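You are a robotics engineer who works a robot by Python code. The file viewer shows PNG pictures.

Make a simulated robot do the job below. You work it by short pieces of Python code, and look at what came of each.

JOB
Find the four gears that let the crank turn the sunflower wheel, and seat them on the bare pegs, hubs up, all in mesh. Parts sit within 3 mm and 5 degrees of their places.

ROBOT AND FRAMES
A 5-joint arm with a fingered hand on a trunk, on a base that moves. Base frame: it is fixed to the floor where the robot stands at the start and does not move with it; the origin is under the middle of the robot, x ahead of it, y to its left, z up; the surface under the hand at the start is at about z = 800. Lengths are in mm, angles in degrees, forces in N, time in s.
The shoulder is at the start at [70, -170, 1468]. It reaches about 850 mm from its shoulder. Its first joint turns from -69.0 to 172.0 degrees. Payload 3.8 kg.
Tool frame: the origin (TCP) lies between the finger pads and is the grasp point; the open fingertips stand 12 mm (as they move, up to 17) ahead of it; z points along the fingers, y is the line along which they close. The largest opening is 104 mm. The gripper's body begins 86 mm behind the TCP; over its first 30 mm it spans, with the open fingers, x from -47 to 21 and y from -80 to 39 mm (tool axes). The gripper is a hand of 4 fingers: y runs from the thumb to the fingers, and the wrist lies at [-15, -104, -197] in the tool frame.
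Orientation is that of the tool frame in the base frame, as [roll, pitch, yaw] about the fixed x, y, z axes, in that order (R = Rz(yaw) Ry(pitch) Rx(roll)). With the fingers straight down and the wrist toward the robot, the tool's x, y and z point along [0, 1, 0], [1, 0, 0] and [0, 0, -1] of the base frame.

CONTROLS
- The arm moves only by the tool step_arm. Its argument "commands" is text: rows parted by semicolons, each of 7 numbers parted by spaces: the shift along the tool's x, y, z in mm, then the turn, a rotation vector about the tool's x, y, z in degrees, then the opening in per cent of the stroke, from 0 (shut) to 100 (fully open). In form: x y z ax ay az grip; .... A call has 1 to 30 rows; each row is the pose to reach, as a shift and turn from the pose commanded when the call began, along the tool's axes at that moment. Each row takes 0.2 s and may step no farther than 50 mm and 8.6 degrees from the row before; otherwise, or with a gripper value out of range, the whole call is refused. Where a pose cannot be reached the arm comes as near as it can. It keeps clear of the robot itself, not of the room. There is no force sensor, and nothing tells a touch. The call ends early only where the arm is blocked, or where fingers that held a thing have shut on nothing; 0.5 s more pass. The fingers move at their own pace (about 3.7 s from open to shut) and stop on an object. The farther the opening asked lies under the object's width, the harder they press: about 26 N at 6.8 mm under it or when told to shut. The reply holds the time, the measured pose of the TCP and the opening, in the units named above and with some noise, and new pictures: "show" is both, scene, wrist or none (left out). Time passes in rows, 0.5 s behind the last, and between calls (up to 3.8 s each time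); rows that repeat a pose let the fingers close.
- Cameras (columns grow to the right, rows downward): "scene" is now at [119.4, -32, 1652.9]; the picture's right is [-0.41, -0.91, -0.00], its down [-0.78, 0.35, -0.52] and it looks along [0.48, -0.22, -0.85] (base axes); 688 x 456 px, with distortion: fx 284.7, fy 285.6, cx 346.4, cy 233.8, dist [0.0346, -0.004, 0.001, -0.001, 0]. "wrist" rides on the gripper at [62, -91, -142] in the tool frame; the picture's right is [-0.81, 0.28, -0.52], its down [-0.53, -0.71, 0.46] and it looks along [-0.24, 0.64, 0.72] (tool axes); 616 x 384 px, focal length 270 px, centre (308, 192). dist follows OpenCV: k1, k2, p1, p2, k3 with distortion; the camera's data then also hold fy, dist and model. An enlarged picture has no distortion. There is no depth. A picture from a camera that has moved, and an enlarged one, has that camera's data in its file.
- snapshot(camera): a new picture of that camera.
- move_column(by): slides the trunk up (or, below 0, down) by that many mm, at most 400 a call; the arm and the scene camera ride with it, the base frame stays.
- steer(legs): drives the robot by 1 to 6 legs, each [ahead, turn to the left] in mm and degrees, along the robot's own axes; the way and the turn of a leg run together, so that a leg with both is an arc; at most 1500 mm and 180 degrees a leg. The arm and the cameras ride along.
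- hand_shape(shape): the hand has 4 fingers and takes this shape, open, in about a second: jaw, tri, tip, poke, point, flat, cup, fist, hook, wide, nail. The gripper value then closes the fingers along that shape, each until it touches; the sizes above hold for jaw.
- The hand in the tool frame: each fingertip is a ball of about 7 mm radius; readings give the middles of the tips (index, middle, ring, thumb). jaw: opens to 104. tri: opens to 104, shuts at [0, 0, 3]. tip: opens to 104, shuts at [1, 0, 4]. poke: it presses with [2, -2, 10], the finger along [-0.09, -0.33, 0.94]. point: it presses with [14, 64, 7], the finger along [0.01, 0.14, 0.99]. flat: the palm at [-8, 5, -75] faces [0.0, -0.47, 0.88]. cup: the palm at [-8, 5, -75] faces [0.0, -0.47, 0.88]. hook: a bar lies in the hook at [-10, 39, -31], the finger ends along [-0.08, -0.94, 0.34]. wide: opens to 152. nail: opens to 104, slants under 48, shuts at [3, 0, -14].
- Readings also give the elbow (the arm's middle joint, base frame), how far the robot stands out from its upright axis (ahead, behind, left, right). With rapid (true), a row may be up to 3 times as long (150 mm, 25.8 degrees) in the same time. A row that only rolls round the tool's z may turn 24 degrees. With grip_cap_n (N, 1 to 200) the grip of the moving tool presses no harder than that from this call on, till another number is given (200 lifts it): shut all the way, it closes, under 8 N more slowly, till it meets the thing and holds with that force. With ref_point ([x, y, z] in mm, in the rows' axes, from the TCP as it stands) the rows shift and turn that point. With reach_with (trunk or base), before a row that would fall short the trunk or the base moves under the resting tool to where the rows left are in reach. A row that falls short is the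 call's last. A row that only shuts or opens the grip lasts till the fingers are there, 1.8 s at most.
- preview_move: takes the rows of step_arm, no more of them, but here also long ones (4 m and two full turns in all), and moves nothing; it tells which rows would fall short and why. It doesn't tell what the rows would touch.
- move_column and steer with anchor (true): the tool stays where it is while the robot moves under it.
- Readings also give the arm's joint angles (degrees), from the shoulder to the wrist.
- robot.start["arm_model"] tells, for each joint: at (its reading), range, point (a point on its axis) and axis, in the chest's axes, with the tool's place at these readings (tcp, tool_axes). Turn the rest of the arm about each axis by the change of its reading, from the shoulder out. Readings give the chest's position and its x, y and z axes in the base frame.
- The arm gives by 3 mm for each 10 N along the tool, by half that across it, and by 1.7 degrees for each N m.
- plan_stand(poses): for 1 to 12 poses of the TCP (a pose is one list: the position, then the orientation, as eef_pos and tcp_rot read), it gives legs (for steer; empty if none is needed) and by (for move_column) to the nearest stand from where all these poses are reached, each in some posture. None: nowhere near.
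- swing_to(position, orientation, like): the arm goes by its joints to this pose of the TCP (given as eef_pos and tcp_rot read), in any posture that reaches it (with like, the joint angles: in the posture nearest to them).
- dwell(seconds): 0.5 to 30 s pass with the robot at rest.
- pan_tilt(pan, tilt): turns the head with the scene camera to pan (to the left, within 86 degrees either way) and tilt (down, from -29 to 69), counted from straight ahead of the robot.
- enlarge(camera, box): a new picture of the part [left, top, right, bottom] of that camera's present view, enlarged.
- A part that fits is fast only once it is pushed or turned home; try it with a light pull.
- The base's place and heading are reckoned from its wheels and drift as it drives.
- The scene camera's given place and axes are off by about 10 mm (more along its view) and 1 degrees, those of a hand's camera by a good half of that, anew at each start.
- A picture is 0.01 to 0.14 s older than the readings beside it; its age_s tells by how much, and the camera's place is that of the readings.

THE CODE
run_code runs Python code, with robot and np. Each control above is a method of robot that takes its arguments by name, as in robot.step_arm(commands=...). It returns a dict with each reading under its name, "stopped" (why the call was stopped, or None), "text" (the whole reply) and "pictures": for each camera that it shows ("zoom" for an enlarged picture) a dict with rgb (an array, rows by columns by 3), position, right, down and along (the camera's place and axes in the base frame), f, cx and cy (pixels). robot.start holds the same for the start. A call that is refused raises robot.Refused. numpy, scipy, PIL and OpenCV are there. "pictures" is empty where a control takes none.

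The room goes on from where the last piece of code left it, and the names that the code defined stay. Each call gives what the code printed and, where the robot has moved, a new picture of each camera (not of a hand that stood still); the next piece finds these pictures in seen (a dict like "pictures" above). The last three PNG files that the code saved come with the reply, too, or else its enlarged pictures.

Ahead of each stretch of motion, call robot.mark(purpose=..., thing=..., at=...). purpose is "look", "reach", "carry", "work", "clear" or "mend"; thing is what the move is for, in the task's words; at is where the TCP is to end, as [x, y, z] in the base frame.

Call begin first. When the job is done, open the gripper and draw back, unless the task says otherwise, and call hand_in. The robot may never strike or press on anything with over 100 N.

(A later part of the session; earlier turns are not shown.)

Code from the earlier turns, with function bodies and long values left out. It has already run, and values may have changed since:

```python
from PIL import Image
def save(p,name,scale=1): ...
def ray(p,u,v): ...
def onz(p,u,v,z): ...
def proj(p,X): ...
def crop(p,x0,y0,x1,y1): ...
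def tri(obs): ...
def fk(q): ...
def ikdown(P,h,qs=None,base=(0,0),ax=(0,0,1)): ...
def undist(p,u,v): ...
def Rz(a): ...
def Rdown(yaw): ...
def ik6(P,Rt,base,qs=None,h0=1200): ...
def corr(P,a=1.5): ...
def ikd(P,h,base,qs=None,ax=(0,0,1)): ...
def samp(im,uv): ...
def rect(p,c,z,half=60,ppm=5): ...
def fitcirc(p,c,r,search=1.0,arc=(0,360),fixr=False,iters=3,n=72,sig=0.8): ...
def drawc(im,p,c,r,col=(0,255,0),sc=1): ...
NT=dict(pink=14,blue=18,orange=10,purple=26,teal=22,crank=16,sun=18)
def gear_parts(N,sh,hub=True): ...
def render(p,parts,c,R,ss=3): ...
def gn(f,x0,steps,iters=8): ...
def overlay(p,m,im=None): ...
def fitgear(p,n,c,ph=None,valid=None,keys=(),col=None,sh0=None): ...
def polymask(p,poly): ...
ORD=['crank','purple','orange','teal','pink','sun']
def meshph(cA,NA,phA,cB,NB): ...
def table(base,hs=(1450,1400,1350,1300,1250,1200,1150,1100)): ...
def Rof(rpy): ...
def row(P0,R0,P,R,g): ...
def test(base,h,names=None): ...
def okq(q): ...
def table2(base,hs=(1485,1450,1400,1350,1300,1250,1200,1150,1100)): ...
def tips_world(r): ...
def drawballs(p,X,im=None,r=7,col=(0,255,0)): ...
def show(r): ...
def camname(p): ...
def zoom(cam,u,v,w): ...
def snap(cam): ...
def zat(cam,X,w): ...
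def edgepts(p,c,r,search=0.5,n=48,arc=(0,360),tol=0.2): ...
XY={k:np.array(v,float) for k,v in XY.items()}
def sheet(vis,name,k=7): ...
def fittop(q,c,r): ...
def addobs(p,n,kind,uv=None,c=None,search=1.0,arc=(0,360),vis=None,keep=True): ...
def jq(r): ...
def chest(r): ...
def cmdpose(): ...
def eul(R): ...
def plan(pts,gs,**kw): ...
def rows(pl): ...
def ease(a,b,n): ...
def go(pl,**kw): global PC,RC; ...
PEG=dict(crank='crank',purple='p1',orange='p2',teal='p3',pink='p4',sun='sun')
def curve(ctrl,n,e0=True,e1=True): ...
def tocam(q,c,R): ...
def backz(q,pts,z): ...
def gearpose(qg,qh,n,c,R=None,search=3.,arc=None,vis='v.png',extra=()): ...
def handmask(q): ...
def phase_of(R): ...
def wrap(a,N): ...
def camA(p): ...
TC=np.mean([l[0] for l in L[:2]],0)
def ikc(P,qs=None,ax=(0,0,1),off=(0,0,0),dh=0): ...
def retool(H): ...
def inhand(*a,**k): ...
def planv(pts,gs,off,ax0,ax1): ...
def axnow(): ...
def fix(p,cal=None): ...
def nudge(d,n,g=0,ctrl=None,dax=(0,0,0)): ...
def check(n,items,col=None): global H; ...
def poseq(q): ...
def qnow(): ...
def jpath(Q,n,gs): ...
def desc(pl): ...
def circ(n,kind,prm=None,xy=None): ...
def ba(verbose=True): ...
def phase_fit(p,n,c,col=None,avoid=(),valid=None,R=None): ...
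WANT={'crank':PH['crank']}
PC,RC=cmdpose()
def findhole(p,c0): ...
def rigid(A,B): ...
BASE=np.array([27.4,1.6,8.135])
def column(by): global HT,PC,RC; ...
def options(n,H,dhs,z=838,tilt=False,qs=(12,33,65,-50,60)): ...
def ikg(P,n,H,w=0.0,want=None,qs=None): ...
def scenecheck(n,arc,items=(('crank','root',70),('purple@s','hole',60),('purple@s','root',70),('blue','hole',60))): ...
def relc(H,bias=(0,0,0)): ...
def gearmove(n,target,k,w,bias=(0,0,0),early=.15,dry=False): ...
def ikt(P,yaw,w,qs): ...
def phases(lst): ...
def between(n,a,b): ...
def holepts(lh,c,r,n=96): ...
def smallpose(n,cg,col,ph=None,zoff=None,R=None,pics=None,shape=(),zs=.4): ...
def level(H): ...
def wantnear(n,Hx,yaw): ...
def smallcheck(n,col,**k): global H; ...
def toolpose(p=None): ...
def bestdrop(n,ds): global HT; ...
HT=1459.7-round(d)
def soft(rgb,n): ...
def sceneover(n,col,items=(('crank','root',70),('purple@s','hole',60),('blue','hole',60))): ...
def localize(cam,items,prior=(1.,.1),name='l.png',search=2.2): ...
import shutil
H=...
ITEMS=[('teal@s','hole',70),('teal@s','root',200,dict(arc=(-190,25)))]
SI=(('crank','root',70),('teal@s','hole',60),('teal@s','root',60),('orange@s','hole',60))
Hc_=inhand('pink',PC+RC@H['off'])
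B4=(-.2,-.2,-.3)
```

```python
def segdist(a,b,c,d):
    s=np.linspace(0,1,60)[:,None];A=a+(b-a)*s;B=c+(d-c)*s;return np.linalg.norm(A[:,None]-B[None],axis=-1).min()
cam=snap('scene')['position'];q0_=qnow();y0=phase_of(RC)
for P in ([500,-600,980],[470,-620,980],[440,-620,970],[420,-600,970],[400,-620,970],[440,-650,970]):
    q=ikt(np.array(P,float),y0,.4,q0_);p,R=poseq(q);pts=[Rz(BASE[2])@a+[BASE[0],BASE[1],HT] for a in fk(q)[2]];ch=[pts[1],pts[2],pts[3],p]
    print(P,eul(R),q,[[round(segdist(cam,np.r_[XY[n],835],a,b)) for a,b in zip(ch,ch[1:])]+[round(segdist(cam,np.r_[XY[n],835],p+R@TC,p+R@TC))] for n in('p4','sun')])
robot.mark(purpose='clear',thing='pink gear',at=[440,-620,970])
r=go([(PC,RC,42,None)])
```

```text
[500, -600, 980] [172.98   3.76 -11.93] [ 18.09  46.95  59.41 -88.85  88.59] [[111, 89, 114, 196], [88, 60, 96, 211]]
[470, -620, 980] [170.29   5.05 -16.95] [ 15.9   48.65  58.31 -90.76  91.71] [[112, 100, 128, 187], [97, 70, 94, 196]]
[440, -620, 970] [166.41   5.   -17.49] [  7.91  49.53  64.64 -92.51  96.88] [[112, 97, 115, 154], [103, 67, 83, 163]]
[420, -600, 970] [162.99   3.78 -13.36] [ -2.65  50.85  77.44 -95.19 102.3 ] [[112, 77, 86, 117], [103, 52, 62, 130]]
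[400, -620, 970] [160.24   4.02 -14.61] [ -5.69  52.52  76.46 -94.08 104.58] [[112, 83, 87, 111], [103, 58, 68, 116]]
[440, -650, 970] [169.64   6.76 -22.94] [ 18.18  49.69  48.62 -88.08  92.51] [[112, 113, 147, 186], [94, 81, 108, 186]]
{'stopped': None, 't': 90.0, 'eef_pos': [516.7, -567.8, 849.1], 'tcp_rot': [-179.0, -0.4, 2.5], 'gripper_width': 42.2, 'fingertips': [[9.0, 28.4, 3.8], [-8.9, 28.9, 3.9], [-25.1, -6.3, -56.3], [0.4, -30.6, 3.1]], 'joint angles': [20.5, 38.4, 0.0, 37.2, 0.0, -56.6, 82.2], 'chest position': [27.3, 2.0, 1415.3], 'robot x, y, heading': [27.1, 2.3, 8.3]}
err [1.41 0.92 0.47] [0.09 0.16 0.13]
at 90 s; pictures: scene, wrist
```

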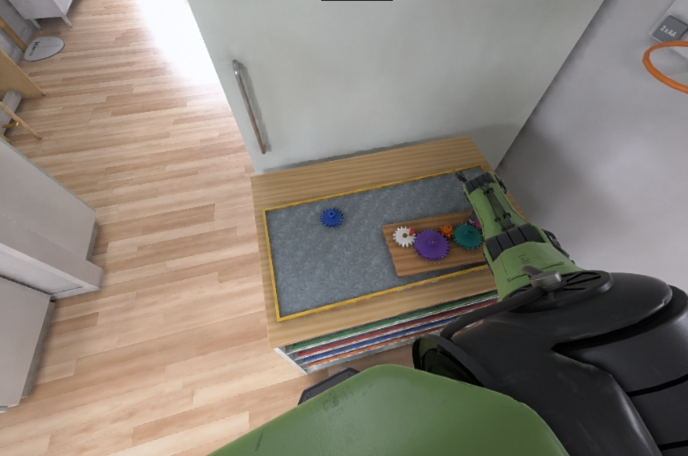

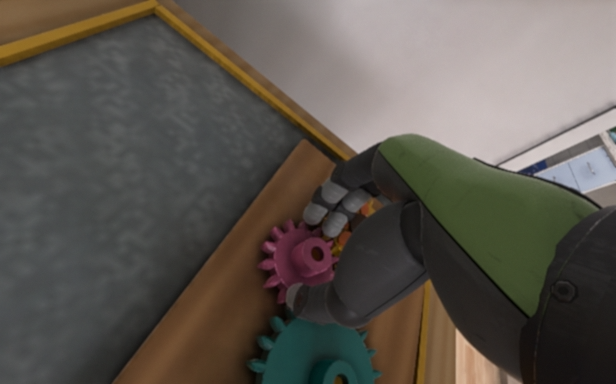

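```python
qe=ikt(np.array([440,-635,1000.]),y0,.8,q0_)
Q=[q0_,ikt(PC+[0,0,30],y0,.4,q0_),ikt(PC+[-5,-5,65],y0,.5,q0_),qe]
pl=jpath(Q,14,np.r_[[42]*4,np.linspace(50,100,10)]);desc(pl[::2])
robot.mark(purpose='clear',thing='pink gear',at=[440,-635,1000])
r=go(pl)
XY['pink@s']=XY['p4'].copy()
localize('scene',[('crank','root',70),('sun','root',60),('blue','hole',60),('blue','root',60)],prior=(.5,.03),name='m.png',search=1.)
vis=[]
for n,k in (('purple@s','hole'),('purple@s','root'),('orange@s','hole'),('teal@s','hole'),('teal@s','root'),('pink@s','hole'),('pink@s','root')):
    c=addobs(zat('scene',circ(n,k)[0],60),n,k,vis=vis,keep=False);print('     off peg',c[:2]-XY[PEG[n[:-2]]])
za=fix(zat('scene',np.r_[497,-470,835],125));save(za,'a.png',1.6)
tiles=[]
for a,b in zip(ORD,ORD[1:]):
    A_,B_=XY[PEG[a]],XY[PEG[b]];m=A_+(B_-A_)*NT[a]/(NT[a]+NT[b]);tiles.append(rect(fix(zat('scene',np.r_[m,834],45)),m,834,24,6))
sheet(tiles,'b.png',5)
```

```text
[ 515.43 -569.    851.49] [-179.3   -0.4    2.2] 42 [ 20.  39.  38. -58.  83.]
[ 515.36 -570.26  871.94] [179.3   0.3   0.9] 42 [ 18.  40.  45. -64.  84.]
[ 509.44 -575.78  904.19] [176.6   1.5  -1.1] 50 [ 15.  42.  54. -72.  86.]
[ 488.7  -596.49  931.07] [172.5   3.2  -2.8] 61 [ 10.  46.  61. -78.  88.]
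[ 467.53 -615.26  958.34] [168.    4.9  -4.1] 72 [  6.  49.  66. -83.  90.]
[ 450.75 -628.07  982.61] [163.9   6.3  -5.1] 83 [  2.  52.  71. -87.  91.]
[ 441.3  -634.23  997.81] [161.4   7.2  -5.5] 94 [ -0.  54.  74. -89.  92.]
{'stopped': None, 't': 93.4, 'eef_pos': [442.2, -636.2, 1000.6], 'tcp_rot': [161.2, 7.3, -5.5], 'gripper_width': 103.0, 'fingertips': [[7.3, 54.7, 3.6], [-8.4, 58.4, 4.4], [-25.1, -6.3, -56.3], [0.2, -58.8, 2.2]], 'joint angles': [-0.5, 54.6, 0.0, 74.2, 0.0, -89.2, 92.3], 'chest position': [27.2, 2.1, 1415.4], 'robot x, y, heading': [27.1, 2.3, 8.2]}
err [ 2.19 -1.2   0.6 ] [ 0.19 -0.01  0.05]
scene delta [ 0.07 -0.02  0.25 -0.   -0.01 -0.02] [('crank', 'root', 74, 0.1), ('sun', 'root', 80, 0.08), ('blue', 'hole', 48, 0.05), ('blue', 'root', 80, 0.1)]
scene 41 purple@s hole [ 0.14 -0.12  0.  ] 5.29 0.029 47
     off peg [ 0.2  -0.05]
scene 41 purple@s root [-0.04  0.07  0.  ] 47.33 0.04 116
     off peg [0.02 0.14]
scene 41 orange@s hole [ 0.05 -0.03  0.  ] 5.28 0.031 47
     off peg [ 0.5  -0.43]
scene 41 teal@s hole [ 0.08 -0.11  0.  ] 5.27 0.028 47
     off peg [ 0.18 -0.37]
scene 41 teal@s root [-0.03 -0.    0.  ] 39.39 0.04 120
     off peg [ 0.07 -0.26]
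scene 41 pink@s hole [ 0.29 -0.35  0.  ] 5.28 0.027 46
     off peg [ 0.29 -0.35]
scene 41 pink@s root [ 0.38 -0.34  0.  ] 23.4 0.038 95
     off peg [ 0.38 -0.34]
at 93 s; pictures: scene, wrist, m.png, a.png, b.png
```

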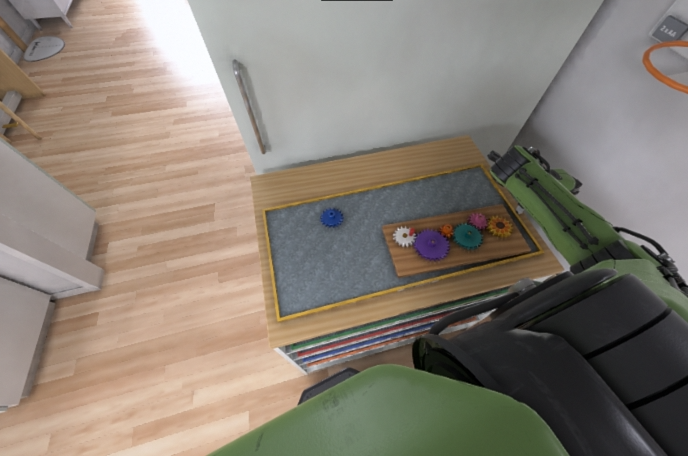

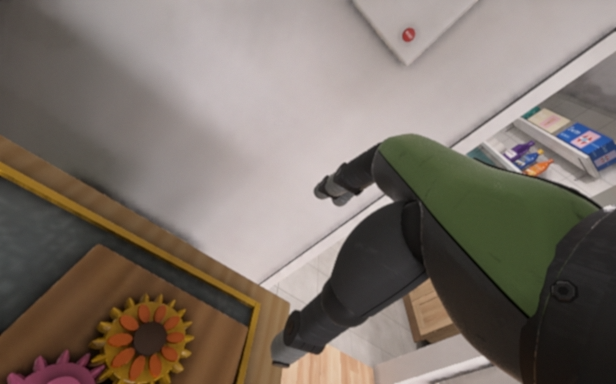

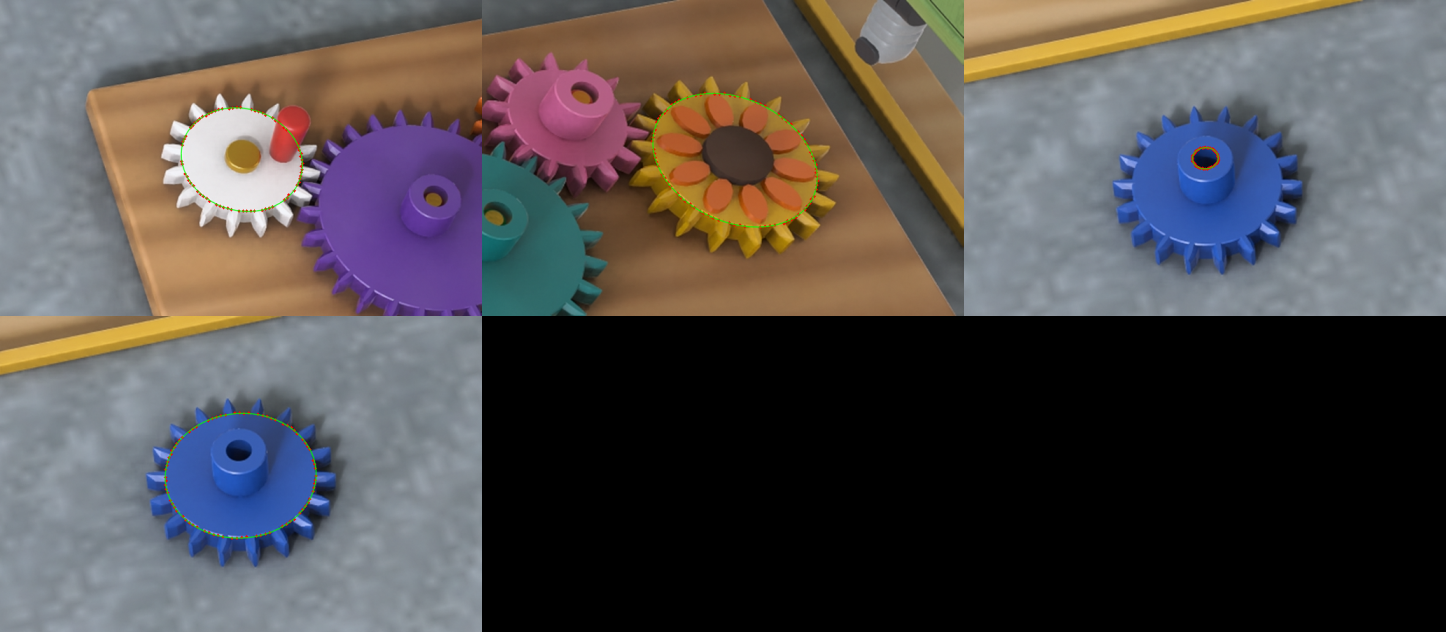

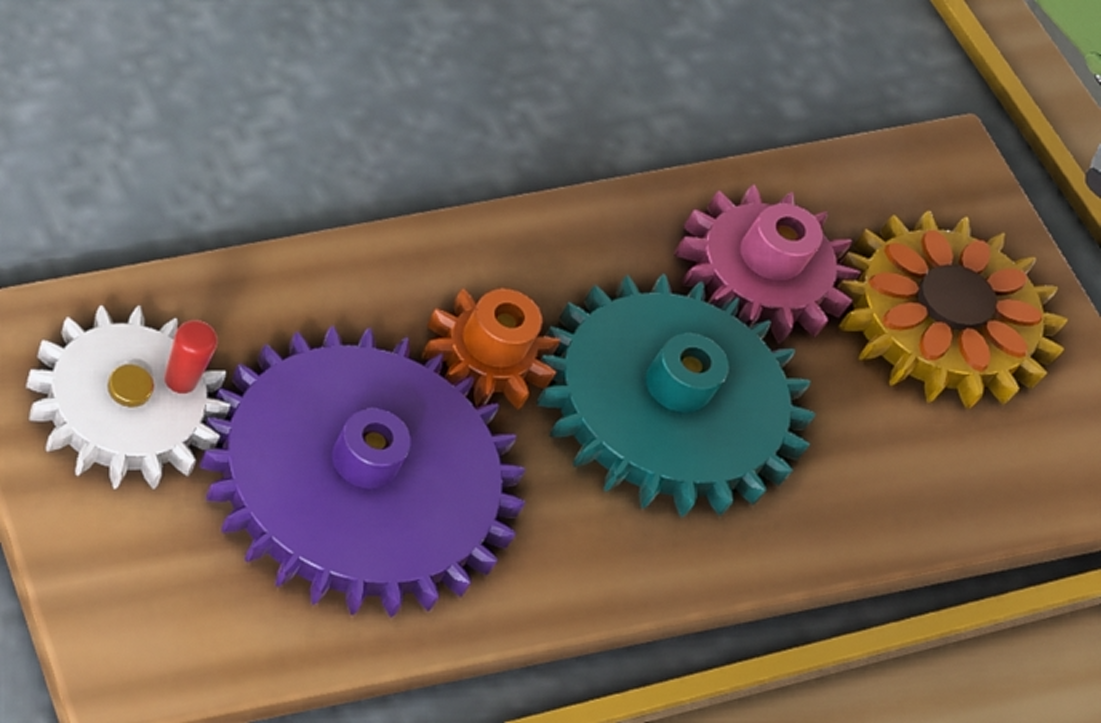

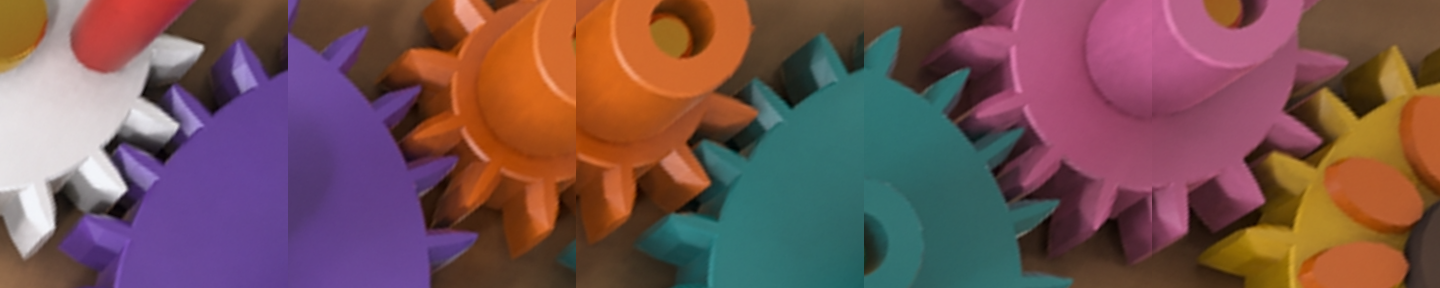

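Request:
hand_in()

```text
Handed in.
```

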